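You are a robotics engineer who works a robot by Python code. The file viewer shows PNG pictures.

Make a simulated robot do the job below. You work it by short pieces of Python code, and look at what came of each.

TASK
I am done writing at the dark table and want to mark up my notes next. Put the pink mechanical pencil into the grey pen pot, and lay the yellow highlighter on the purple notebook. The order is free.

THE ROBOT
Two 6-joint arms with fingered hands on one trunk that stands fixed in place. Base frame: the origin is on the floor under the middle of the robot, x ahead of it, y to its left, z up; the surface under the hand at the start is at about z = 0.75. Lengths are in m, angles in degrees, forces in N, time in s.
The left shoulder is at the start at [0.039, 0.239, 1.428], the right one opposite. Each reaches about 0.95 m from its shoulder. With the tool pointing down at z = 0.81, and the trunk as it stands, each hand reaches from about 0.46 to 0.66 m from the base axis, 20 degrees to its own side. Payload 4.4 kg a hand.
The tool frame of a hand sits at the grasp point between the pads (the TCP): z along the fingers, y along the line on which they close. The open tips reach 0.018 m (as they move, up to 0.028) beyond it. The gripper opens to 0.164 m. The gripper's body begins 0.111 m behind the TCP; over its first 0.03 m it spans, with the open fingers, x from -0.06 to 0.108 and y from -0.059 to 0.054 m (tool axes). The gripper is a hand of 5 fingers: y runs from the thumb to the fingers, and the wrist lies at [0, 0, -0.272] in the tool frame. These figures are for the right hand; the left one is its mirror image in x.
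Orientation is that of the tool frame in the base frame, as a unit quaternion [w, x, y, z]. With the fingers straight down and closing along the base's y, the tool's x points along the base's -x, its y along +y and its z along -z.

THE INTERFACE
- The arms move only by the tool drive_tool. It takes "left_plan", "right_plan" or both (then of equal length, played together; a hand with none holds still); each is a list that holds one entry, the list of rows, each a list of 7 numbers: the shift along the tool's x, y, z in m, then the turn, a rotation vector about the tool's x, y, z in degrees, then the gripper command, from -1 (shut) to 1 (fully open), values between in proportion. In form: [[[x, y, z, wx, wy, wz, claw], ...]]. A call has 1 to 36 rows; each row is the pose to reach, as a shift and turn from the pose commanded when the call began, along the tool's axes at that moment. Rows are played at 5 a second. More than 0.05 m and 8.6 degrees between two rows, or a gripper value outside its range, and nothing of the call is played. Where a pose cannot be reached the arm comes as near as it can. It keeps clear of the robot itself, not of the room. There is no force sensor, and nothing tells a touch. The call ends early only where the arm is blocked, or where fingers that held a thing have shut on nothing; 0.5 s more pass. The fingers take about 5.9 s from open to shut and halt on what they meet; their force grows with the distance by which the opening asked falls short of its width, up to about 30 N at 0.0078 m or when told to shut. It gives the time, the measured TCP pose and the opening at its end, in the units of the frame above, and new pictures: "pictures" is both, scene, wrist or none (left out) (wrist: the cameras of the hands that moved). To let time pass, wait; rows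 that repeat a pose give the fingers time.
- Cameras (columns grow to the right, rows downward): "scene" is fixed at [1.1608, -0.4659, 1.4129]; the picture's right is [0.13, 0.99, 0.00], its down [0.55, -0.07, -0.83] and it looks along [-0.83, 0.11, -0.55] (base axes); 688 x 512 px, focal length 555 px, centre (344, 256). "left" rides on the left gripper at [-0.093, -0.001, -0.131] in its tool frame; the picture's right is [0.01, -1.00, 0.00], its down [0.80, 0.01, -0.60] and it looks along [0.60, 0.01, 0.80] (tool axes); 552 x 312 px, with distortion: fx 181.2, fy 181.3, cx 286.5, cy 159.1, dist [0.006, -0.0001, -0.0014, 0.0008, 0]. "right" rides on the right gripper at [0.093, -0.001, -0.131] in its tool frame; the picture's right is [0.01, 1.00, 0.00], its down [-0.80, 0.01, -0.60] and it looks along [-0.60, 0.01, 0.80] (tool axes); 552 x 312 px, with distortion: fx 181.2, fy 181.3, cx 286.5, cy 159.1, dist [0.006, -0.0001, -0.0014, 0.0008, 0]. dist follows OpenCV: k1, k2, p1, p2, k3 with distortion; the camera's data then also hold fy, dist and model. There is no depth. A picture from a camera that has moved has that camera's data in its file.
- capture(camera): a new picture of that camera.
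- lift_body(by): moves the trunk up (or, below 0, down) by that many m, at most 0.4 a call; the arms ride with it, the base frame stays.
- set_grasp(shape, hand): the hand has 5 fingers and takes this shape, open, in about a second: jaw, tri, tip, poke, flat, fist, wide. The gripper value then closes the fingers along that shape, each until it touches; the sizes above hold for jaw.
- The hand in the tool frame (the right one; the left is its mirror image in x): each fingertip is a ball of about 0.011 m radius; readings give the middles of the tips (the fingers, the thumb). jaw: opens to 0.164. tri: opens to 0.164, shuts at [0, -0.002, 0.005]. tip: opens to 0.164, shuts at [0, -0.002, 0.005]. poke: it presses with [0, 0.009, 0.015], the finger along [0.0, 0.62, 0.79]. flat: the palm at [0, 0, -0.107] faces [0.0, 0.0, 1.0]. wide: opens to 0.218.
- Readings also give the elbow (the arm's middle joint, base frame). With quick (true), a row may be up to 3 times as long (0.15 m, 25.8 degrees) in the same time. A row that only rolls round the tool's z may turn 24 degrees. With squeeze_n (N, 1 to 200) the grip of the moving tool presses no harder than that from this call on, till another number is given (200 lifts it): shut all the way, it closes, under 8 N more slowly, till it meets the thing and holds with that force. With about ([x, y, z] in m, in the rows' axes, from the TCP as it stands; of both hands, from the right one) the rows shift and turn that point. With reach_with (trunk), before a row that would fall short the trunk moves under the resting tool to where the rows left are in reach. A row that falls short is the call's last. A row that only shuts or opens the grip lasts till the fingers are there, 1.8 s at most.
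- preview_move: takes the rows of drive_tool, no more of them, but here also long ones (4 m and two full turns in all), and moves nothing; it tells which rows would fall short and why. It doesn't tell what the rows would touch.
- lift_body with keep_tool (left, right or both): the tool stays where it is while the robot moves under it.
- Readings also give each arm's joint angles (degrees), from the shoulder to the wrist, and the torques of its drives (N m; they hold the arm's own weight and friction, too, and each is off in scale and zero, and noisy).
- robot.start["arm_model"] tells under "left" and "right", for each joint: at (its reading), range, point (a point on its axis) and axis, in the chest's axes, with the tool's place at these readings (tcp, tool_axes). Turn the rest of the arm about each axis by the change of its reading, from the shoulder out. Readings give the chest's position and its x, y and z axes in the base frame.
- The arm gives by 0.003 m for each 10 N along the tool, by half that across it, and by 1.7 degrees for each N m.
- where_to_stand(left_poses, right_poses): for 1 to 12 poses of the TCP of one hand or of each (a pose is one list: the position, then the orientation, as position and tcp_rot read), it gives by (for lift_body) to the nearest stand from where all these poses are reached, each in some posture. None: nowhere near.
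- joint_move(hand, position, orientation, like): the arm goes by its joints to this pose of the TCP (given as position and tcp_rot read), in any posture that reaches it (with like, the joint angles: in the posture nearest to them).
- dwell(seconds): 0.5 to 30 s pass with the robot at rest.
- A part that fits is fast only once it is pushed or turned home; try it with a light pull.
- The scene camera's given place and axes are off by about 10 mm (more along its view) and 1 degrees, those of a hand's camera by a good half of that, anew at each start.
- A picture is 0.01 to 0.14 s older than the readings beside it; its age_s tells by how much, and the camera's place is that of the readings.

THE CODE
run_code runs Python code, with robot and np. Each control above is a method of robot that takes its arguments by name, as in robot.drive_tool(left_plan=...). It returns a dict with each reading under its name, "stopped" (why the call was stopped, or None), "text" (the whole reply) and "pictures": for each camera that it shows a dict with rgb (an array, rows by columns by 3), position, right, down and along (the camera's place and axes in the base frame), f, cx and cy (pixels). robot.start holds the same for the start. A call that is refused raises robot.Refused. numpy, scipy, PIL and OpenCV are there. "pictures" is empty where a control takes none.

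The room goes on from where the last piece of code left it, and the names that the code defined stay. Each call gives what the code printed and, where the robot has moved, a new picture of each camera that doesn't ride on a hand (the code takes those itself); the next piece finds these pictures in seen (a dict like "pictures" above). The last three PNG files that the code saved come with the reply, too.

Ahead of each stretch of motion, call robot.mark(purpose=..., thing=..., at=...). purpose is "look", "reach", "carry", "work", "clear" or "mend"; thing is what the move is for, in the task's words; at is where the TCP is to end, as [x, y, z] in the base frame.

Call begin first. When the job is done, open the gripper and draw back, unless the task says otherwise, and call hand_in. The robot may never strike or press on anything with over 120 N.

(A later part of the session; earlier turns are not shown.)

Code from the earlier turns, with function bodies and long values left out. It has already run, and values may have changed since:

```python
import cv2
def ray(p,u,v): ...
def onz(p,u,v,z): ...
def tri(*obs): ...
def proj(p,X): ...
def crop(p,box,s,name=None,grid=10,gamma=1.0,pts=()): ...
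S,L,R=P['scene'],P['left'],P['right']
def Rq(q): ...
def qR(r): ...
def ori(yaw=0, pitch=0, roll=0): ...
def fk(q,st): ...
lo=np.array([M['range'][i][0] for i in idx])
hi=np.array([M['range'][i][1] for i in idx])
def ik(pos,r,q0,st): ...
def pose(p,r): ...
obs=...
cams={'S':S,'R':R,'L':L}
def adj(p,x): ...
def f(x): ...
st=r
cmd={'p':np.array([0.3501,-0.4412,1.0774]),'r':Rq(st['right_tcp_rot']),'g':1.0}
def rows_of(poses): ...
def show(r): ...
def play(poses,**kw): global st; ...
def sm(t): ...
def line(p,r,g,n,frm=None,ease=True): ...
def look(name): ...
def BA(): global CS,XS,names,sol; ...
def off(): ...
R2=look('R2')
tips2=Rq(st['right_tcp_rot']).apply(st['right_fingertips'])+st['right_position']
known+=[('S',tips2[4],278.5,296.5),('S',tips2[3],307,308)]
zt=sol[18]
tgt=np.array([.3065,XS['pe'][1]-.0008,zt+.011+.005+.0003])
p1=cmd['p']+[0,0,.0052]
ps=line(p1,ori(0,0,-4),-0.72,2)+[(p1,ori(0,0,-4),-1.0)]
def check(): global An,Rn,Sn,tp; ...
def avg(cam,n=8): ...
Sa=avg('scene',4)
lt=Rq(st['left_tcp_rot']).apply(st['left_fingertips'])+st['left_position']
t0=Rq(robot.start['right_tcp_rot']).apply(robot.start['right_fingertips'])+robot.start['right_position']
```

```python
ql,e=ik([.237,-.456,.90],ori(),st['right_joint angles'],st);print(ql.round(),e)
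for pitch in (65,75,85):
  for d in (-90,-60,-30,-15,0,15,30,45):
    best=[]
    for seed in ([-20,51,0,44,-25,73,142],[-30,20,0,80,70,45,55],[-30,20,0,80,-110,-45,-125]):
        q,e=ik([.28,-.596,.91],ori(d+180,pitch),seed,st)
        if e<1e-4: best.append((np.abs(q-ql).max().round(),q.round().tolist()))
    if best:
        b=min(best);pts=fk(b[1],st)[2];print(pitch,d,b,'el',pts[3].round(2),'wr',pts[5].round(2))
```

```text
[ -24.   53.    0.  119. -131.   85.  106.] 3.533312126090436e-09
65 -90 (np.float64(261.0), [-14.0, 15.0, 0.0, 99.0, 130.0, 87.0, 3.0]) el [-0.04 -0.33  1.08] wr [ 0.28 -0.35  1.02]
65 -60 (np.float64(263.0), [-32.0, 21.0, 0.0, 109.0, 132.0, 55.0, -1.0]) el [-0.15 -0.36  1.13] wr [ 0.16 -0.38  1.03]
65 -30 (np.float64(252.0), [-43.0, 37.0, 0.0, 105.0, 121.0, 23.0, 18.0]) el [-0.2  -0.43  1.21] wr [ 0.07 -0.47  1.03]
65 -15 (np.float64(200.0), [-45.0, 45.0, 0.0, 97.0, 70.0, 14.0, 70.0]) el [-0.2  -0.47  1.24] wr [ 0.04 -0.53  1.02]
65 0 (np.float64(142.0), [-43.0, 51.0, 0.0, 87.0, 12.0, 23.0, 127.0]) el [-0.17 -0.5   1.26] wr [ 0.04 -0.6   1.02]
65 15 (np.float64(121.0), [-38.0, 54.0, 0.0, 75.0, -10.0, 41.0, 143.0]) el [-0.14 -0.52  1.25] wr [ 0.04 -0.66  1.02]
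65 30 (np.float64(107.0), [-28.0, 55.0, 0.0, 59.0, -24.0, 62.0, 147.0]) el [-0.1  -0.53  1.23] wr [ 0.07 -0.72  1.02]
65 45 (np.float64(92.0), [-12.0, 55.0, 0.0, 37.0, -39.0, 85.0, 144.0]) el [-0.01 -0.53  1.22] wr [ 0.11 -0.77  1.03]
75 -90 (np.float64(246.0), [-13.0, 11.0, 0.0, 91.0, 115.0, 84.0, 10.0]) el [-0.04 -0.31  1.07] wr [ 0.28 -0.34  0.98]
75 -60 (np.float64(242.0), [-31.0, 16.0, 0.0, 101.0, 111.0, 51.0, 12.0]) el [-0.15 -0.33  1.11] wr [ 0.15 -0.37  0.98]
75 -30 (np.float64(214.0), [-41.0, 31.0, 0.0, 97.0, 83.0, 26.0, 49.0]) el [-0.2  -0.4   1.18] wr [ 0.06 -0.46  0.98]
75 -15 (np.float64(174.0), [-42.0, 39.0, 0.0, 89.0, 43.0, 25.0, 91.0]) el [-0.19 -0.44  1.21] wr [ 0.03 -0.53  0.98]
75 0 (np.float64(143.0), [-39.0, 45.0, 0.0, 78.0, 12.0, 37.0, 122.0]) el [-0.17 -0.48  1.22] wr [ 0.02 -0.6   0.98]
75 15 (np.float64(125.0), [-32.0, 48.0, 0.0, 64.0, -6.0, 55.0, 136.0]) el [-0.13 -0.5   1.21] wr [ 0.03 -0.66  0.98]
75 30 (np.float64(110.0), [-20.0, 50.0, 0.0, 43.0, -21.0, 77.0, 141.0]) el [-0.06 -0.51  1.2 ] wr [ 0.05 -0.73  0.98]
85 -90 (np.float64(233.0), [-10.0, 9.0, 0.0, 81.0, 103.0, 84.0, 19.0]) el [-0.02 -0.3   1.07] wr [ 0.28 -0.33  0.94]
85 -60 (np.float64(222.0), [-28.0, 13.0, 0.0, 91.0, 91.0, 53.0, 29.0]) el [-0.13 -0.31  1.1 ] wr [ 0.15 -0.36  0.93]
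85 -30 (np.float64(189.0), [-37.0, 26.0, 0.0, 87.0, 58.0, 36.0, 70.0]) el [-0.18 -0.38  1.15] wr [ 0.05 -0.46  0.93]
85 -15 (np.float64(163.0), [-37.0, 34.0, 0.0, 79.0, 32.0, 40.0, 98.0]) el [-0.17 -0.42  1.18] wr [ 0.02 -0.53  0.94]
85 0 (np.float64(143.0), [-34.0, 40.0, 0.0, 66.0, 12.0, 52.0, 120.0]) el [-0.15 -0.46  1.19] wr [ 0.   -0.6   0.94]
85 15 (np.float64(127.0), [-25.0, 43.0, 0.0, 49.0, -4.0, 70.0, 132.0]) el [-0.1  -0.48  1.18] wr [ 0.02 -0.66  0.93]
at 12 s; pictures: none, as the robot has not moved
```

```python
robot.mark(purpose='mend',thing='pink mechanical pencil',at=[0.237,-0.455,0.769])
O=np.array([0.0,-0.0003,0.0033])
T=np.array([.2375,-.455,.7697])-O
p0=cmd['p'].copy();ps=[]
ps.append((p0+[0,0,.001],ori(0,0,-4),-.92))
n=10
for i in range(1,n+1):
    t=i/n;s=sm(t)
    p=p0+(T-p0)*s+np.array([0,0,.012*np.sin(np.pi*t)**1.2 if i<n else 0])
    ps.append((p,ori(0,0,-4+6*s),min(-.76,-.92+.06*i)))
r=play(ps)
check()
print('pencil px pred',proj(An,[.2205,-.458,.7545]),proj(An,[.2501,-.458,.7545]))
```

```text
stopped None
time_s 14.7
right_position [0.2367, -0.4544, 0.7717]
right_tcp_rot [0.001, 0.0, 1.0, -0.017]
right_opening 0.0189
right_fingertips [[0.0433, 0.0203, 0.0073], [0.0134, 0.021, 0.0068], [-0.0141, 0.0213, 0.0074], [-0.0431, 0.021, 0.007], [-0.0003, -0.0233, 0.0029]]
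right_joint angles [-21.4, 32.1, 0.0, 102.0, -150.5, 79.4, 90.4]
right_joint torques [3.36, 10.73, 0.46, 6.05, -0.54, 0.31, -0.36]
right_elbow [-0.0814, -0.4266, 1.1325]
chest position [0.0059, -0.005, 1.4165]
tips [[0.1934, -0.4344, 0.7636], [0.2233, -0.4336, 0.7642], [0.2508, -0.4334, 0.7636], [0.2798, -0.4336, 0.7641], [0.237, -0.4778, 0.7696]]
err [-0.0008  0.0003  0.0053] [-0.05 -0.11  0.  ]
pencil px pred [276.9696 130.9839] [277.3106 155.9402]
at 15 s; pictures: scene, a.png, b.png, c.png
```

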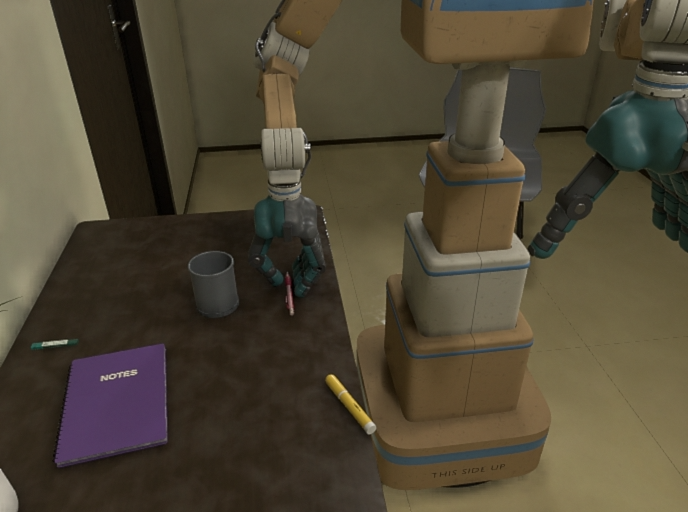

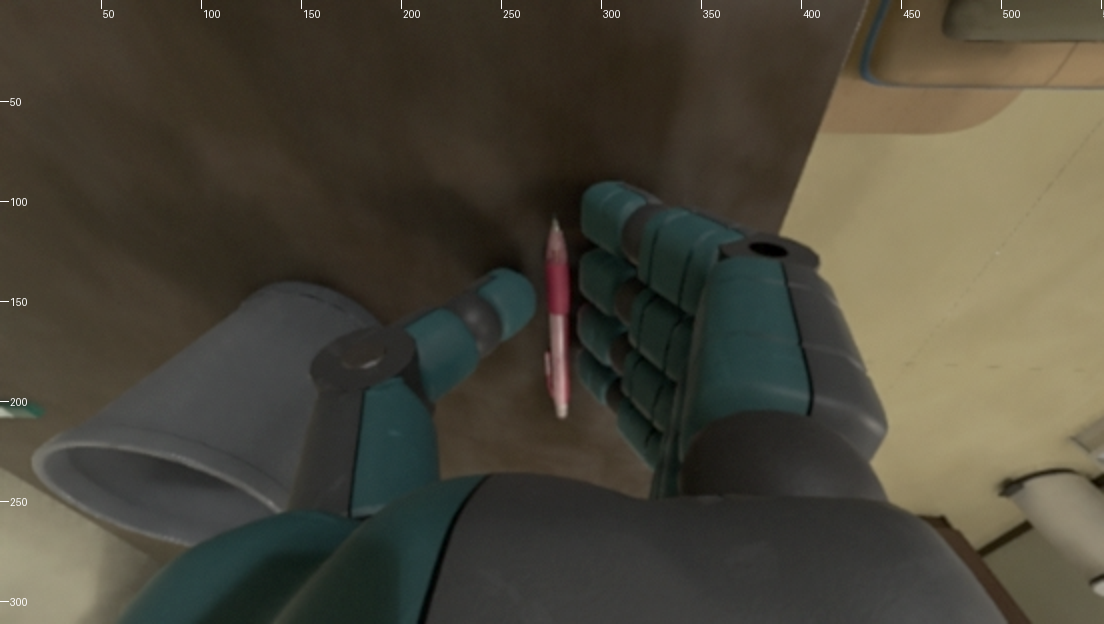

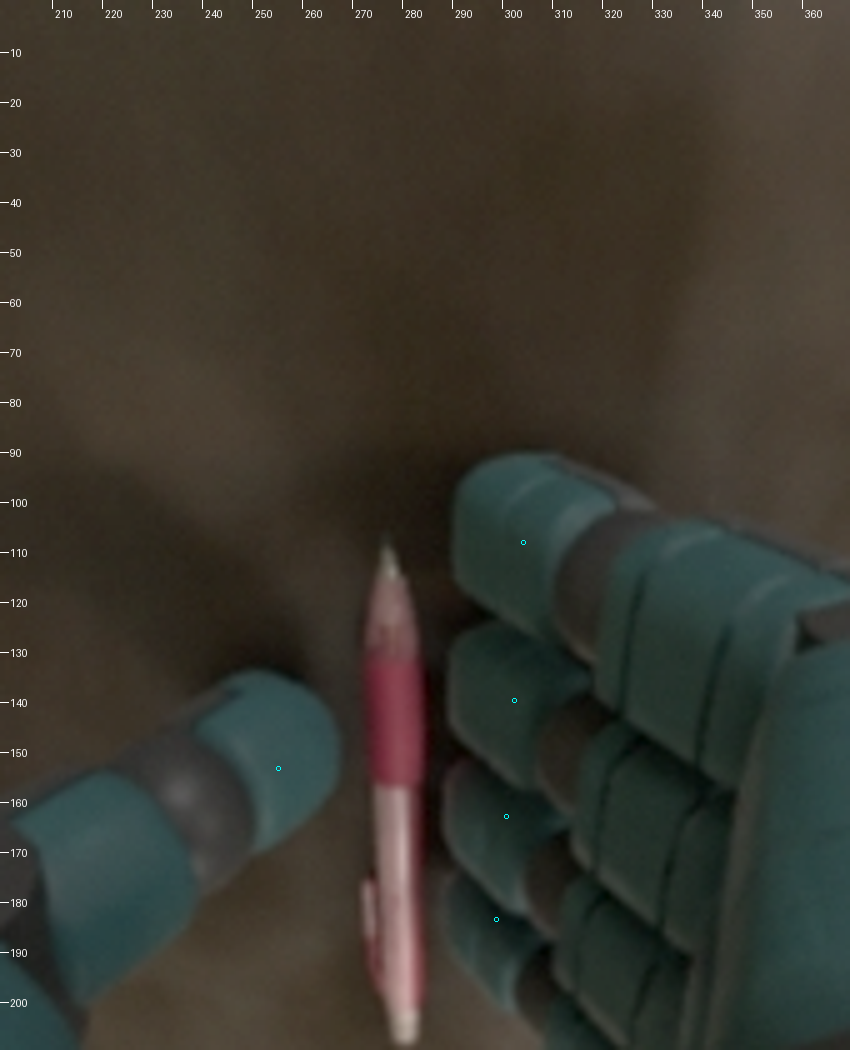

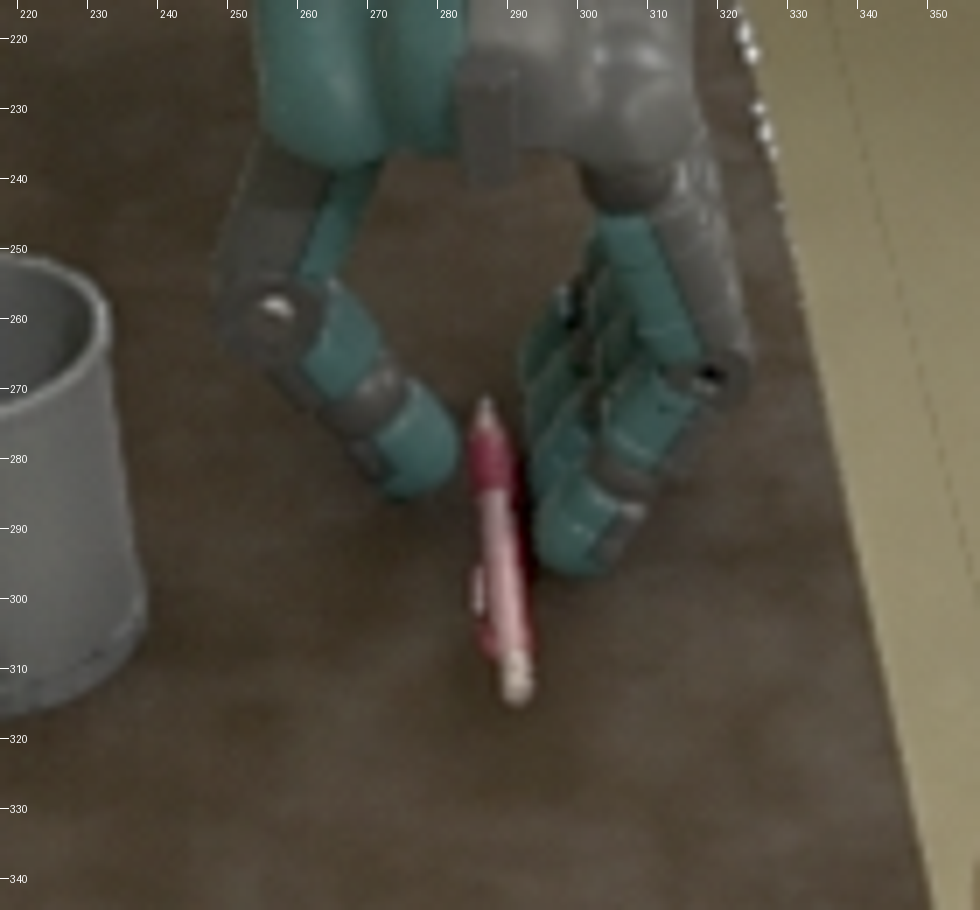

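```python
p1=cmd['p']+[0,-.0003,0]
ps=line(p1,ori(0,0,-1.5),-0.80,2)+[(p1,ori(0,0,-1.5),-1.0)]
r=play(ps,squeeze_n=5)
check()
```

```text
stopped None
time_s 17.5
right_position [0.2361, -0.4548, 0.7708]
right_tcp_rot [0.002, 0.0, 1.0, 0.012]
right_opening 0.0
right_fingertips [[0.0432, 0.0104, 0.0056], [0.0142, 0.0109, 0.0056], [-0.0144, 0.0103, 0.0067], [-0.0432, 0.0097, 0.0061], [-0.0003, -0.014, 0.0021]]
right_joint angles [-21.6, 34.5, 0.0, 100.6, -144.7, 77.6, 89.3]
right_joint torques [4.22, 10.76, 0.57, 6.0, -0.03, -0.17, -0.42]
right_elbow [-0.0846, -0.4394, 1.1371]
chest position [0.0071, -0.0046, 1.4164]
tips [[0.1929, -0.4443, 0.7653], [0.2219, -0.4438, 0.7654], [0.2505, -0.4443, 0.7644], [0.2793, -0.445, 0.7651], [0.2364, -0.4687, 0.7684]]
err [-0.0014  0.0002  0.0044] [ 0.12 -0.23 -0.  ]
at 18 s; pictures: scene, a.png, b.png, c.png
```

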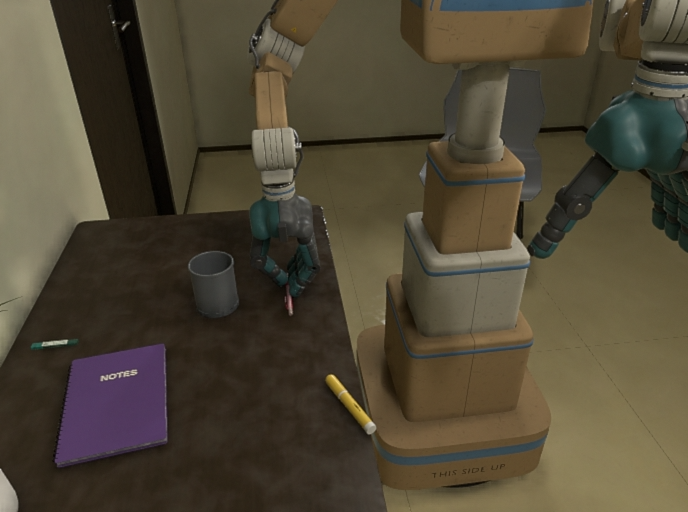

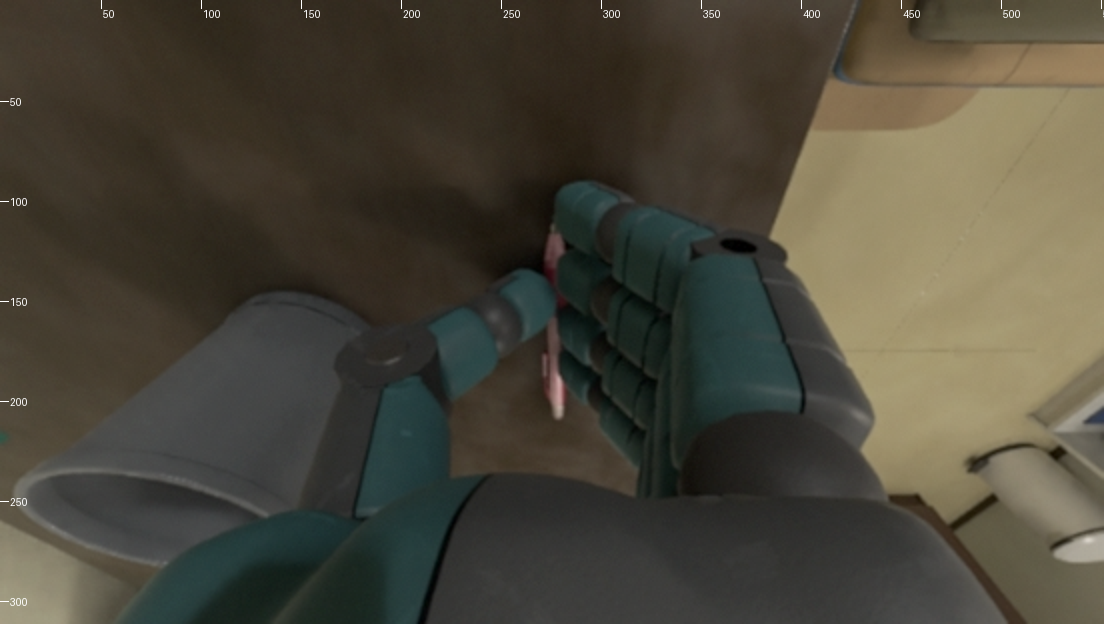

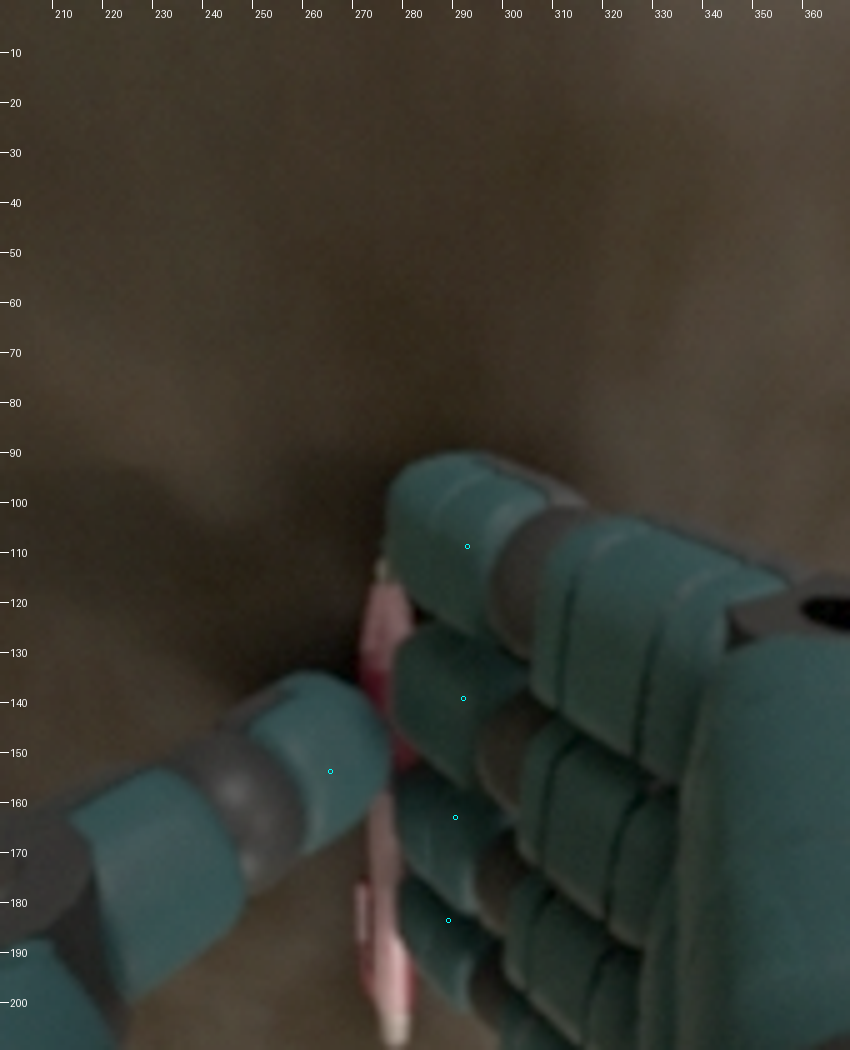

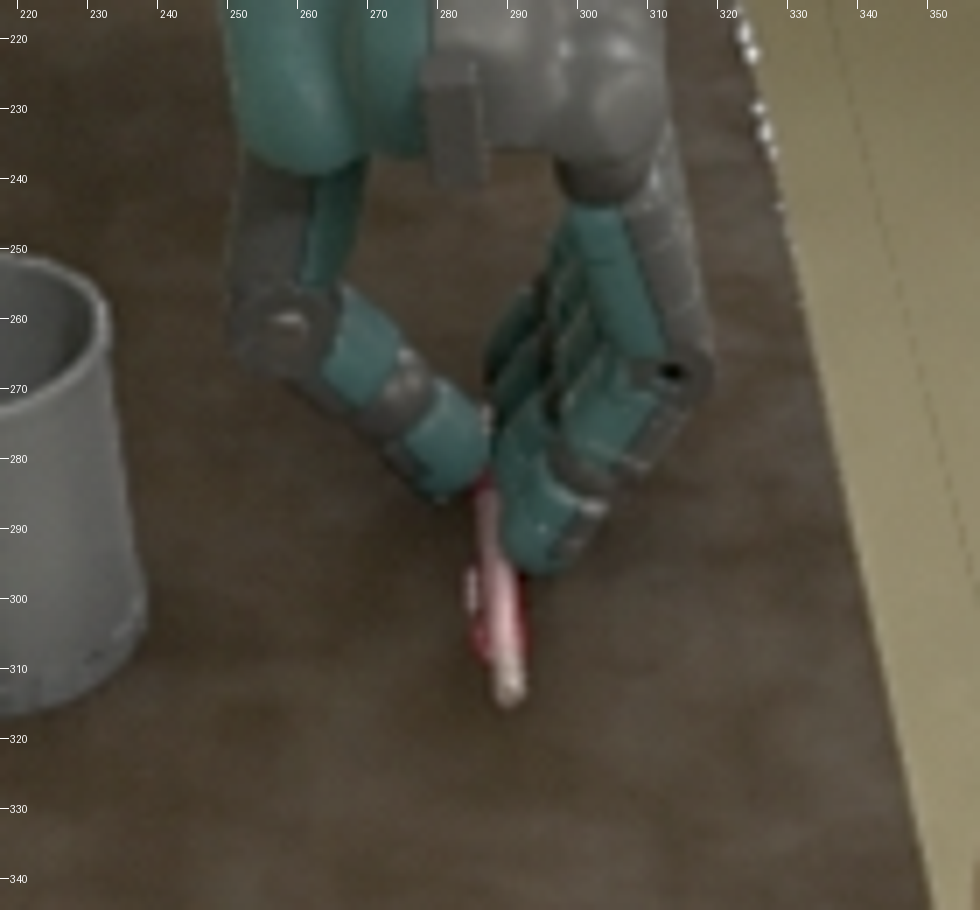

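```python
Rprev=Rn
robot.mark(purpose='carry',thing='pink mechanical pencil',at=[0.28,-0.596,0.91])
r=play(line(cmd['p']+[0,0,.014],cmd['r'],-1,4))
check()
```

```text
stopped None
time_s 18.7
right_position [0.2364, -0.455, 0.7831]
right_tcp_rot [0.002, 0.0, 1.0, 0.013]
right_opening 0.0
right_fingertips [[0.0427, 0.0075, 0.0053], [0.0135, 0.0076, 0.0053], [-0.0142, 0.0077, 0.0059], [-0.0443, 0.0088, 0.0059], [0.0, -0.011, 0.0018]]
right_joint angles [-22.2, 36.0, 0.0, 102.8, -143.6, 78.7, 90.8]
right_joint torques [4.69, 12.61, 0.54, 6.91, -0.03, -0.1, -0.34]
right_elbow [-0.0866, -0.4478, 1.1435]
chest position [0.0072, -0.0048, 1.4164]
tips [[0.1937, -0.4474, 0.7778], [0.2229, -0.4473, 0.7779], [0.2506, -0.4471, 0.7775], [0.2807, -0.4461, 0.7776], [0.2364, -0.4659, 0.781]]
err [-0.0011  0.      0.0027] [ 0.01 -0.23 -0.  ]
at 19 s; pictures: scene, a.png, b.png, c.png
```

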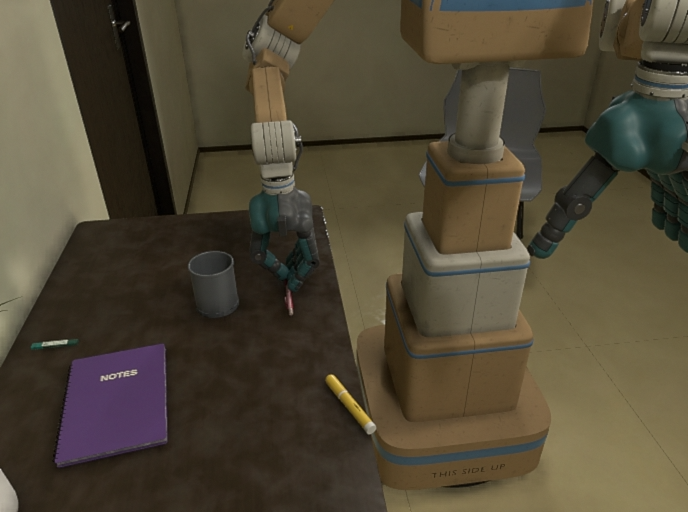

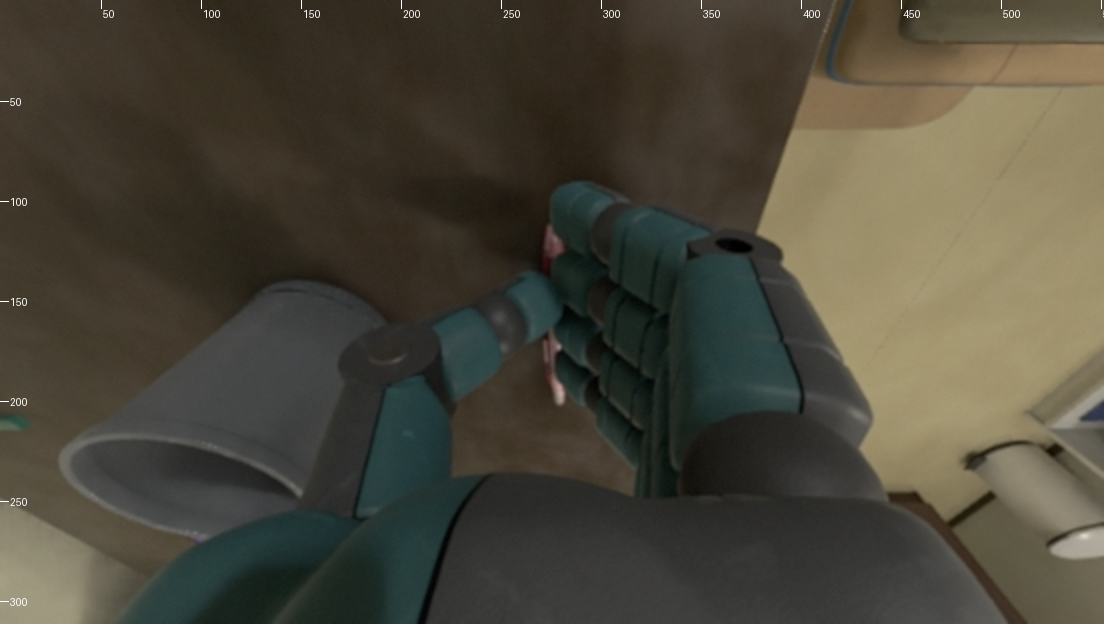

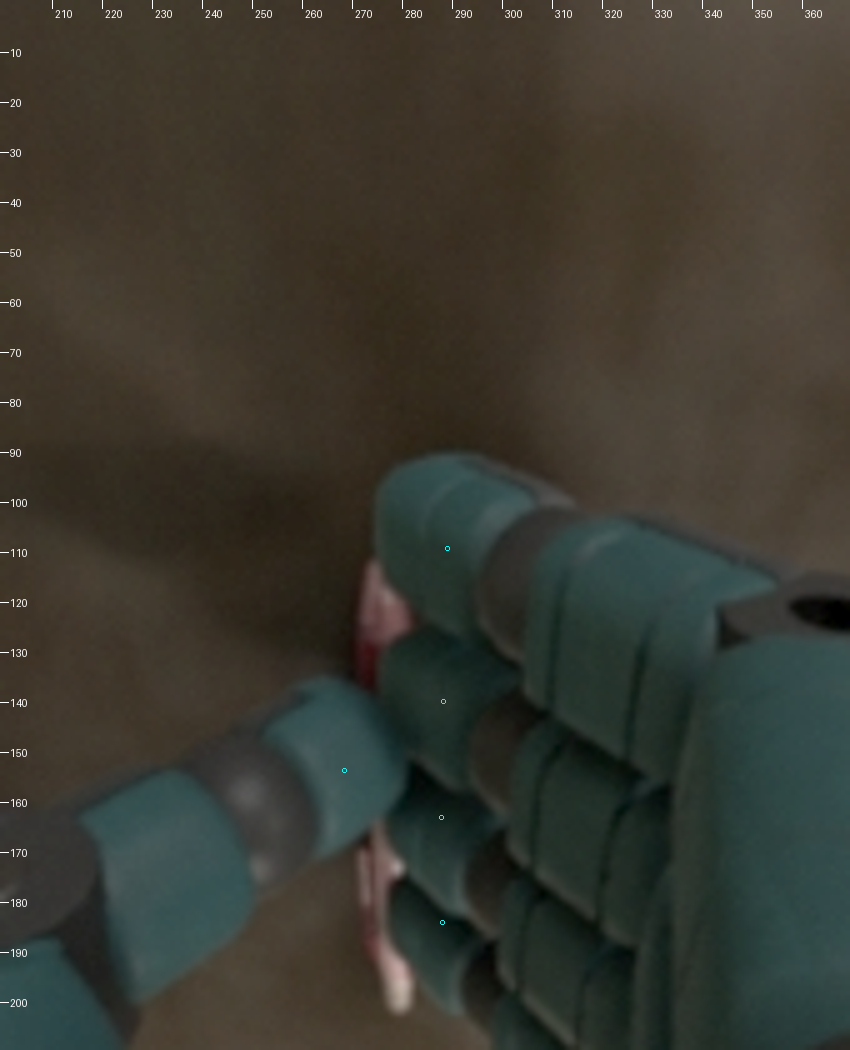

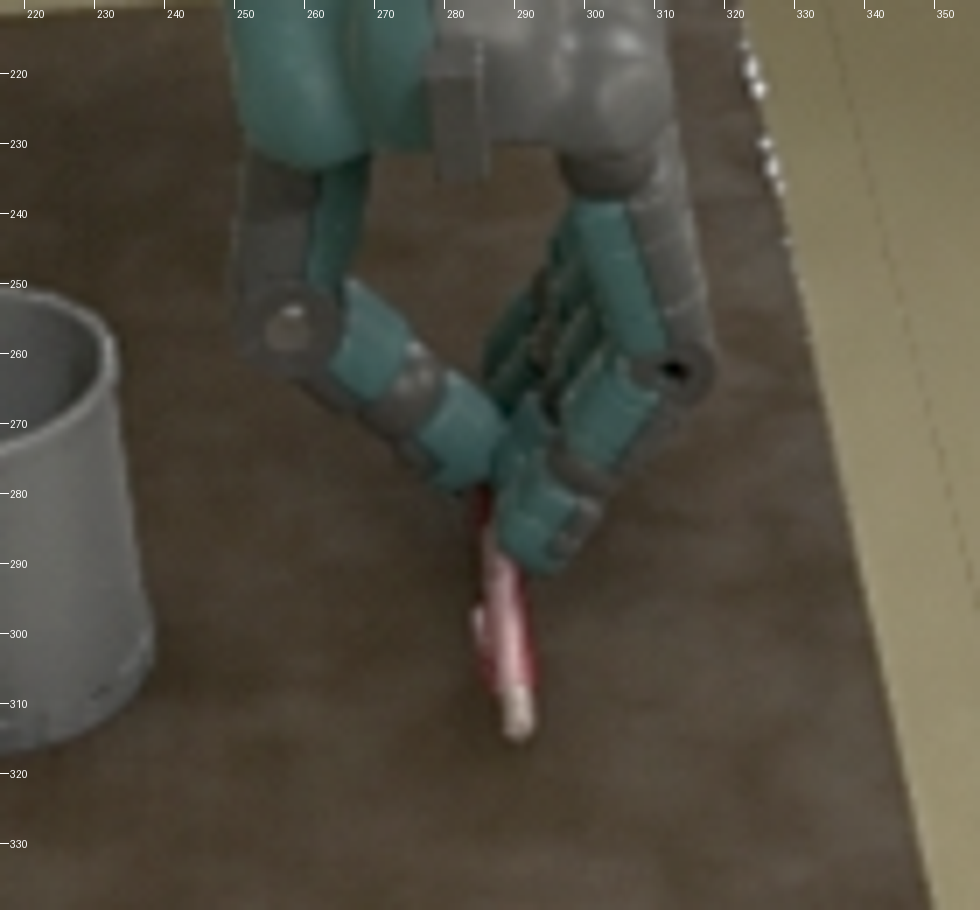

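```python
def edge(p,rows,u0,u1):
    g=cv2.GaussianBlur(p['rgb'][:,:,1].astype(float),(3,3),0);o=[]
    for v in rows:
        d=np.gradient(g[v,u0:u1]);k=np.argmax(d)
        kk=k+0.5*(d[k-1]-d[k+1])/(d[k-1]-2*d[k]+d[k+1])
        o.append(onz(p,u0+kk,v,.749)[:2])
    return np.array(o)
print(edge(An,range(8,115,15),370,435).T)
print(edge(CS['R2'],range(8,100,15),365,412).T)
print(edge(CS['R1'],range(8,80,15),345,376).T)
print(edge(CS['R'],range(30,190,20),300,335).T)
print(edge(CS['S'],range(240,330,20),315,355).T)
for u,v in [(275.3,127),(279.5,201.5)]:print(onz(An,u,v,.754))
print(onz(CS['S'],290.8,314,.754))
crop(Rn,(250,95,310,215),9,'a.png',gamma=.6)
# reach check
for p,o in [([.24,-.456,.77],ori()),([.225,-.42,.77],ori(40)),([.2,-.40,.77],ori(75)),([.22,-.335,.76],ori(75,12,-6)),([.22,-.335,.86],ori(75,12,-6))]:
    q,e=ik(p,o,st['right_joint angles'],st);pts=fk(q,st)[2];print(q.round(),round(e,4),pts[3].round(2),pts[5].round(2))
print(robot.preview_move(right_plan=[rows_of([([.225,-.42,.77],ori(40),-1),([.2,-.40,.77],ori(75),-1),([.22,-.335,.76],ori(75,12,-6),-1),([.22,-.335,.86],ori(75,12,-6),-1)])])['text'])
```

```text
[[ 0.1274  0.1361  0.1456  0.1559  0.1672  0.1796  0.1933  0.2084]
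 [-0.3571 -0.3571 -0.3561 -0.3558 -0.3557 -0.3556 -0.3554 -0.3554]]
[[ 0.1978  0.2066  0.216   0.2263  0.2376  0.25    0.2636]
 [-0.3564 -0.3563 -0.3562 -0.3561 -0.356  -0.356  -0.3558]]
[[ 0.1977  0.2109  0.2252  0.2407  0.2578]
 [-0.3556 -0.3555 -0.3555 -0.3553 -0.3555]]
[[ 0.2609  0.2967  0.337   0.3825  0.4344  0.494   0.5639  0.6444]
 [-0.3561 -0.356  -0.3562 -0.3558 -0.3569 -0.3562 -0.3912 -0.357 ]]
[[ 0.0769  0.1604  0.2353  0.3029  0.3642]
 [-0.3557 -0.3558 -0.3555 -0.3557 -0.3557]]
[ 0.2223 -0.46    0.754 ]
[ 0.3392 -0.4563  0.754 ]
[ 0.338  -0.4564  0.754 ]
[ -20.   33.    0.   99. -147.   78.   89.] 0.0 [-0.07 -0.43  1.13] [ 0.24 -0.46  1.04]
[ -22.   28.    0.  104. -152.   81.   50.] 0.0 [-0.09 -0.4   1.12] [ 0.23 -0.42  1.04]
[ -26.   25.    0.  108. -155.   81.   15.] 0.0 [-0.12 -0.39  1.12] [ 0.2  -0.4   1.04]
[ -17.   17.    0.  103. -164.   95.   15.] 0.0555 [-0.06 -0.34  1.09] [ 0.26 -0.36  1.04]
[ -17.   19.    0.  121. -164.  112.   20.] 0.0377 [-0.06 -0.35  1.09] [ 0.26 -0.34  1.14]
right hand would fall short: row 3, 4 (row 3: joint 4 at its end (1 is at the shoulder); short by 0.048 m and 10.0 degrees; another posture of the arm reaches the last pose; with reach_with the robot looks for a place from which the rows are in reach)
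right fingertips at the last pose, as now bent (base frame): [[0.199, -0.374, 0.866], [0.207, -0.347, 0.86], [0.214, -0.321, 0.854], [0.221, -0.293, 0.848], [0.229, -0.338, 0.859]]
at 19 s; pictures: scene, a.png
```

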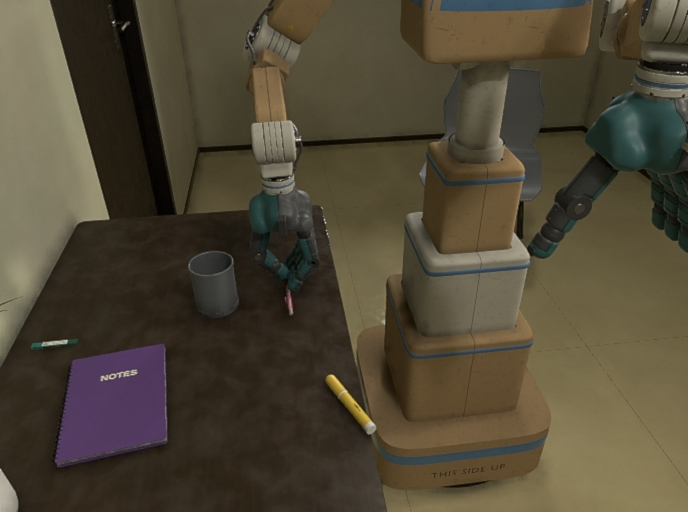

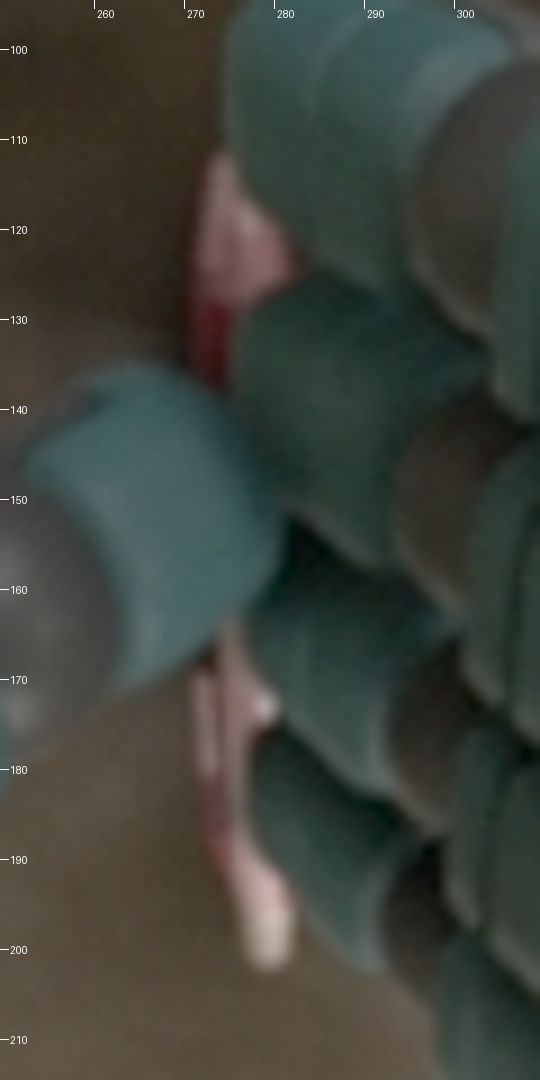

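```python
lo_s,hi_s=lo.copy(),hi.copy();lo[3]=-260
for dz in (0.05,0,-.1,-.2):
  s2=dict(st);s2['chest position']=list(np.array(st['chest position'])+[0,0,dz])
  for x in (.12,.22,.32,.42):
    out=[]
    for yaw,pit,rol in [(75,0,0),(75,6,-10),(60,6,-10),(75,10,-10),(60,10,-10),(50,10,-10),(60,6,-18)]:
        q,e=ik([x,-.335,.765],ori(yaw,pit,rol),[-10,25,0,100,-160,90,20],s2)
        out.append('%4d/%3d%s'%(q[4],q[5],'!' if e>1e-4 else ' '))
    print(dz,x,out,q.round())
lo[:]=lo_s
```

```text
0.05 0.12 ['-168/ 71 ', '-175/ 85 ', '-170/ 86 ', '-182/ 86 ', '-176/ 88 ', '-172/ 88 ', '-163/ 93 '] [ -23.   13.    0.   96. -164.   93.   25.]
0.05 0.22 ['-168/ 77 ', '-174/ 90 ', '-169/ 90 ', '-181/ 91 ', '-175/ 92 ', '-171/ 92 ', '-163/ 95 '] [  -8.   14.    0.   85. -163.   96.   27.]
0.05 0.32 ['-168/ 80 ', '-172/ 90 ', '-168/ 90 ', '-178/ 91 ', '-173/ 92 ', '-169/ 92 ', '-162/ 94 '] [   7.   14.    0.   68. -162.   94.   27.]
0.05 0.42 ['-166/ 78 ', '-171/ 85 ', '-166/ 85 ', '-176/ 85 ', '-171/ 86 ', '-168/ 85 ', '-161/ 84 '] [  28.   15.    0.   37. -161.   85.   25.]
0 0.12 ['-166/ 78 ', '-174/ 93 ', '-168/ 93 ', '-182/ 94 ', '-175/ 96 ', '-170/ 96 ', '-161/100 '] [ -25.   15.    0.  106. -161.  101.   28.]
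0 0.22 ['-167/ 85 ', '-173/ 98 ', '-167/ 98 ', '-180/ 99 ', '-174/101 ', '-169/101 ', '-160/104 '] [ -10.   16.    0.   95. -161.  104.   30.]
0 0.32 ['-166/ 88 ', '-171/ 99 ', '-166/ 99 ', '-178/100 ', '-172/101 ', '-168/101 ', '-160/103 '] [   5.   16.    0.   79. -160.  103.   30.]
0 0.42 ['-165/ 87 ', '-170/ 95 ', '-165/ 95 ', '-175/ 96 ', '-170/ 96 ', '-167/ 96 ', '-160/ 96 '] [  23.   16.    0.   55. -160.   97.   28.]
-0.1 0.12 ['-161/ 91 ', '-168/109 ', '-161/108 ', '-179/111 ', '-169/112 ', '-163/112 ', '-151/113 '] [ -27.   23.    0.  124. -151.  114.   38.]
-0.1 0.22 ['-160/101 ', '-167/114!', '-160/114 ', '-176/114!', '-167/114!', '-161/114!', '-148/114!'] [ -12.   24.    0.  113. -149.  115.   39.]
-0.1 0.32 ['-160/104 ', '-166/114!', '-160/114!', '-174/114!', '-166/114!', '-161/114!', '-151/114!'] [   3.   22.    0.   96. -151.  115.   37.]
-0.1 0.42 ['-161/103 ', '-166/112 ', '-161/112 ', '-172/113 ', '-167/113 ', '-163/113 ', '-155/114 '] [  20.   20.    0.   76. -156.  114.   33.]
-0.2 0.12 ['-139/ 94!', '-140/114!', '-137/114!', '-143/114!', '-137/114!', '-135/114!', '-125/114!'] [ -26.   44.    0.  139. -126.  115.   60.]
-0.2 0.22 ['-144/112 ', '-133/114!', '-130/114!', '-136/114!', '-131/114!', '-128/114!', '-120/114!'] [ -13.   44.    0.  127. -121.  115.   59.]
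-0.2 0.32 ['-144/114!', '-136/114!', '-132/114!', '-140/114!', '-134/114!', '-131/114!', '-124/114!'] [  -0.   39.    0.  113. -124.  115.   52.]
-0.2 0.42 ['-149/114!', '-150/114!', '-144/114!', '-158/114!', '-150/114!', '-145/114!', '-137/114!'] [  17.   30.    0.   90. -138.  115.   41.]
at 19 s; pictures: none, as the robot has not moved
```

```python
O=np.array([-0.0007,-0.0001,0.003])
piv=np.array([.180,-.4613]);rho=.085
def cage(a,z=.7708,rol=-2):
    d=np.array([np.cos(np.radians(a)),np.sin(np.radians(a))]);nrm=np.array([-d[1],d[0]])
    return np.r_[piv+rho*d+.003*nrm,z]-O,ori(a,0,rol)
print(robot.preview_move(right_plan=[rows_of([cage(40)+(-1,),cage(75)+(-1,),([.214,-.333,.76],ori(75,2,-21),-1)])])['text'])
robot.mark(purpose='mend',thing='pink mechanical pencil',at=list(map(float,cage(75)[0]+O)))
g=-0.94
p0=cmd['p'].copy();p1,r1=cage(1.8)
ps=[]
for i,(p,rr,_) in enumerate(line(p1,r1,g,7)):
    t=(i+1)/7;p=p0+(p1-p0)*sm(min(1,t*1.5));p[2]=p0[2]+(p1[2]-p0[2])*sm(t)**1.5;ps.append((p,rr,g))
n=14
ps+=[cage(1.8+(35-1.8)*sm(i/n))+(g,) for i in range(1,n+1)]
r=play(ps)
check()
```

```text
every row is in reach
right fingertips at the last pose, as now bent (base frame): [[0.193, -0.372, 0.761], [0.2, -0.344, 0.76], [0.207, -0.317, 0.759], [0.215, -0.289, 0.758], [0.222, -0.336, 0.757]]
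stopped None
time_s 23.1
right_position [0.2483, -0.4113, 0.7705]
right_tcp_rot [-0.003, -0.299, 0.954, 0.015]
right_opening 0.0052
right_fingertips [[0.0433, 0.013, 0.0064], [0.0136, 0.0137, 0.0059], [-0.014, 0.013, 0.0054], [-0.0434, 0.013, 0.0068], [-0.0008, -0.0162, 0.0032]]
right_joint angles [-19.4, 27.3, 0.0, 103.1, -151.8, 83.7, 55.3]
right_joint torques [5.13, 8.97, 0.15, 7.02, -0.06, 0.24, -0.25]
right_elbow [-0.0715, -0.4039, 1.1132]
chest position [0.0073, -0.0041, 1.4164]
tips [[0.2052, -0.4252, 0.7644], [0.2292, -0.4077, 0.765], [0.2523, -0.3925, 0.7655], [0.2764, -0.3757, 0.7642], [0.2582, -0.4241, 0.7668]]
err [-0.0003 -0.0013  0.0027] [ 0.26 -0.19  0.19]
at 23 s; pictures: scene, a.png, b.png, c.png
```

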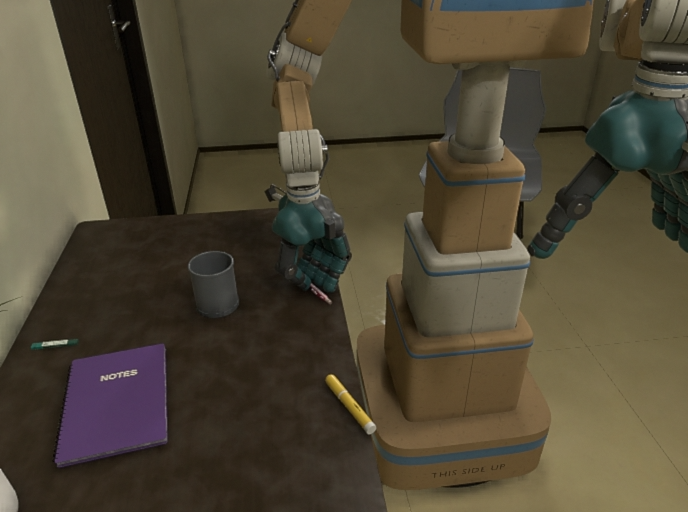

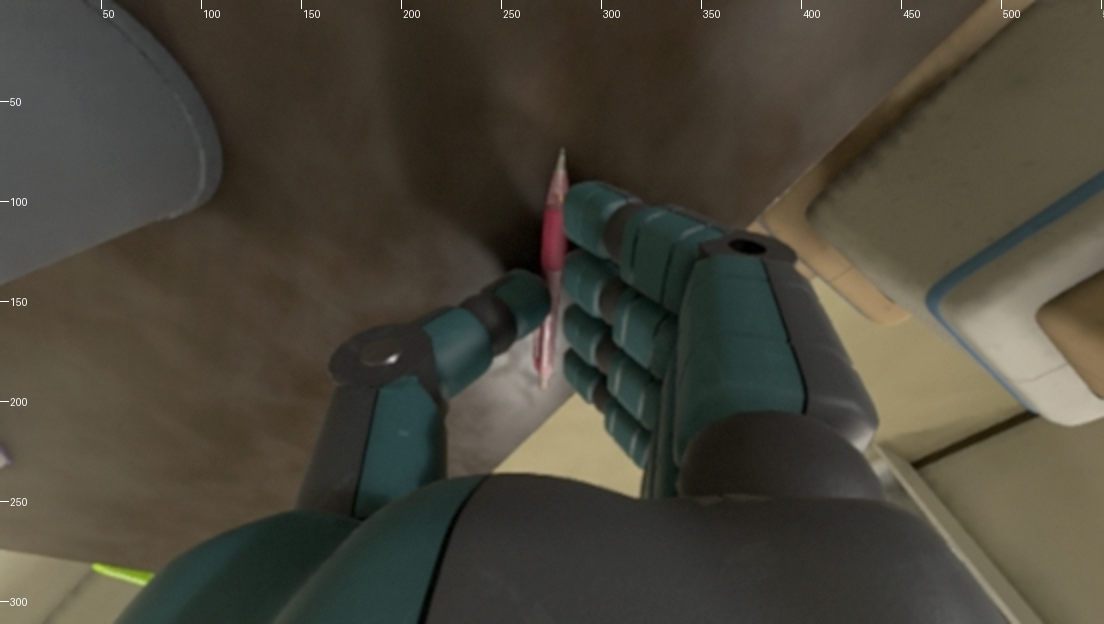

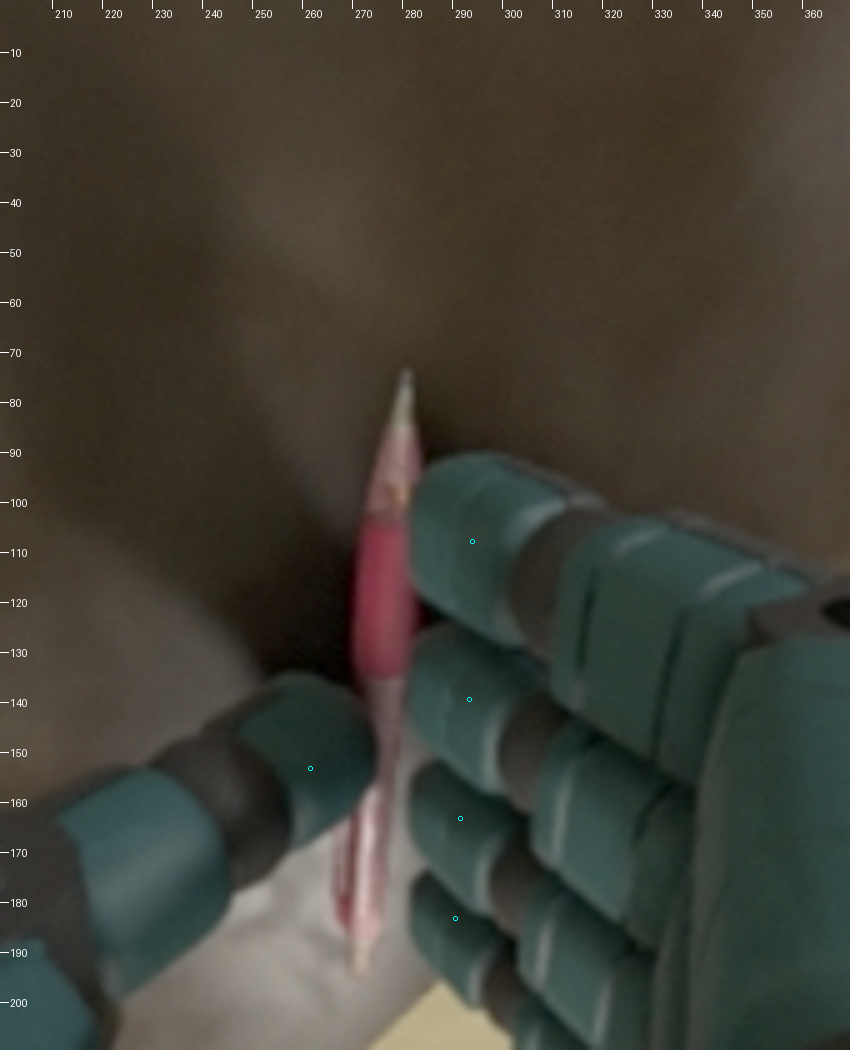

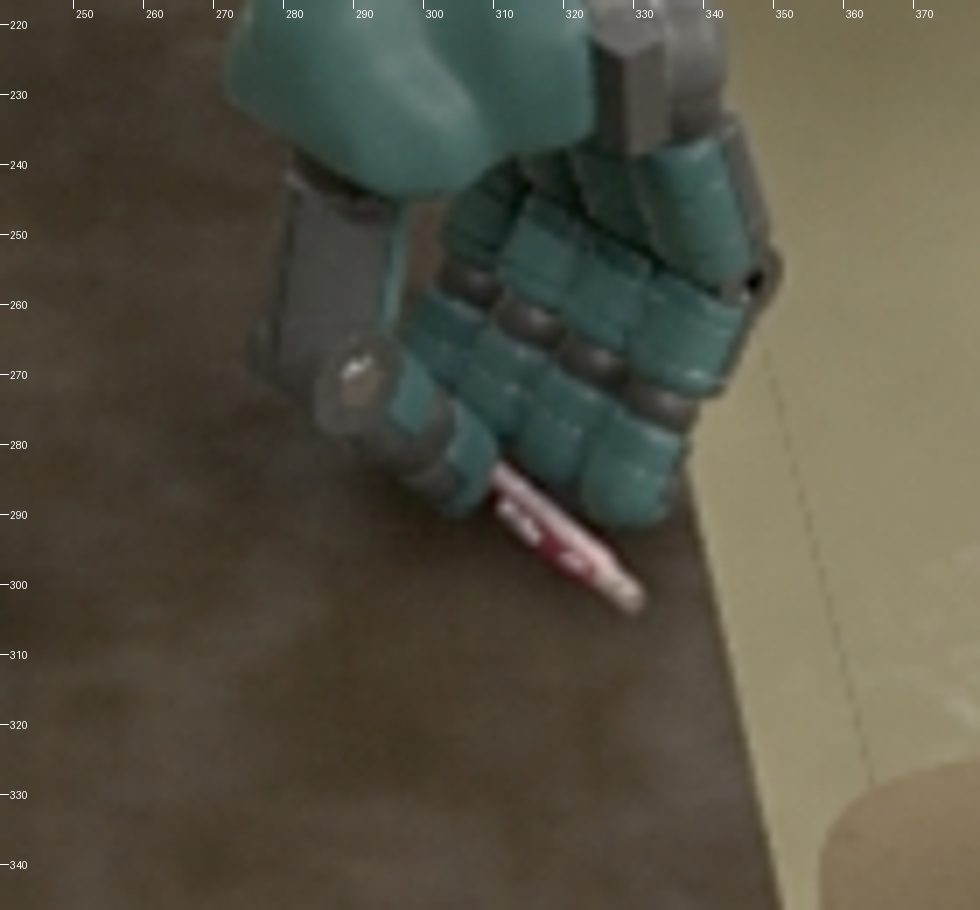

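```python
pt=onz(An,281,73,.754);pe=onz(An,271.5,194,.754);pes=onz(CS['S'],330.5,302.7,.754)
print(pt,pe,pes,np.linalg.norm(pe-pt),np.degrees(np.arctan2(*(pe-pt)[1::-1])))
Rm=Rq(st['right_tcp_rot']);loc=[Rm.inv().apply(x-st['right_position']) for x in (pt,pe,pes)];print(loc)
for a in (70,75,79):
    p,rr=cage(a);print(a,[(rr.apply(l)+p+O).round(4) for l in loc])
print(onz(An,450,53,.749),onz(An,288,196,.749),onz(An,260,222,.749))
```

```text
[ 0.1916 -0.4478  0.754 ] [ 0.3132 -0.3776  0.754 ] [ 0.3146 -0.3784  0.754 ] 0.14040717688225934 29.992691971757
[array([0.0674, 0.0019, 0.0163]), array([-0.0725, -0.0099,  0.0164]), array([-0.0732, -0.0114,  0.0164])]
70 [array([ 0.1809, -0.4429,  0.7545]), array([ 0.2398, -0.3155,  0.754 ]), array([ 0.2414, -0.3153,  0.754 ])]
75 [array([ 0.1793, -0.4429,  0.7545]), array([ 0.2268, -0.3108,  0.754 ]), array([ 0.2285, -0.3105,  0.754 ])]
79 [array([ 0.178 , -0.443 ,  0.7545]), array([ 0.2162, -0.3079,  0.754 ]), array([ 0.2178, -0.3075,  0.754 ])]
[ 0.1047 -0.3484  0.749 ] [ 0.309  -0.3549  0.749 ] [ 0.3793 -0.3554  0.749 ]
at 23 s; pictures: none, as the robot has not moved
```

```python
n=15
r=play([cage(35+(79-35)*sm(i/n))+(g,) for i in range(1,n+1)])
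check()
```

```text
stopped None
time_s 26.5
right_position [0.192, -0.3776, 0.7705]
right_tcp_rot [-0.009, -0.637, 0.771, 0.012]
right_opening 0.0035
right_fingertips [[0.0433, 0.013, 0.0064], [0.0136, 0.0137, 0.0059], [-0.014, 0.013, 0.0054], [-0.0434, 0.013, 0.0068], [0.0002, -0.017, 0.004]]
right_joint angles [-27.3, 21.2, 0.0, 110.7, -158.8, 84.6, 10.3]
right_joint torques [0.46, 6.97, 0.42, 7.58, -0.14, 0.2, -0.39]
right_elbow [-0.1254, -0.364, 1.1152]
chest position [0.0065, -0.004, 1.4157]
tips [[0.1709, -0.4176, 0.7644], [0.1758, -0.3883, 0.765], [0.1817, -0.3614, 0.7655], [0.1872, -0.3325, 0.7642], [0.2085, -0.381, 0.766]]
err [-0.002  -0.0004  0.0027] [ 0.28 -0.08 -0.13]
at 27 s; pictures: scene, a.png, b.png, c.png
```

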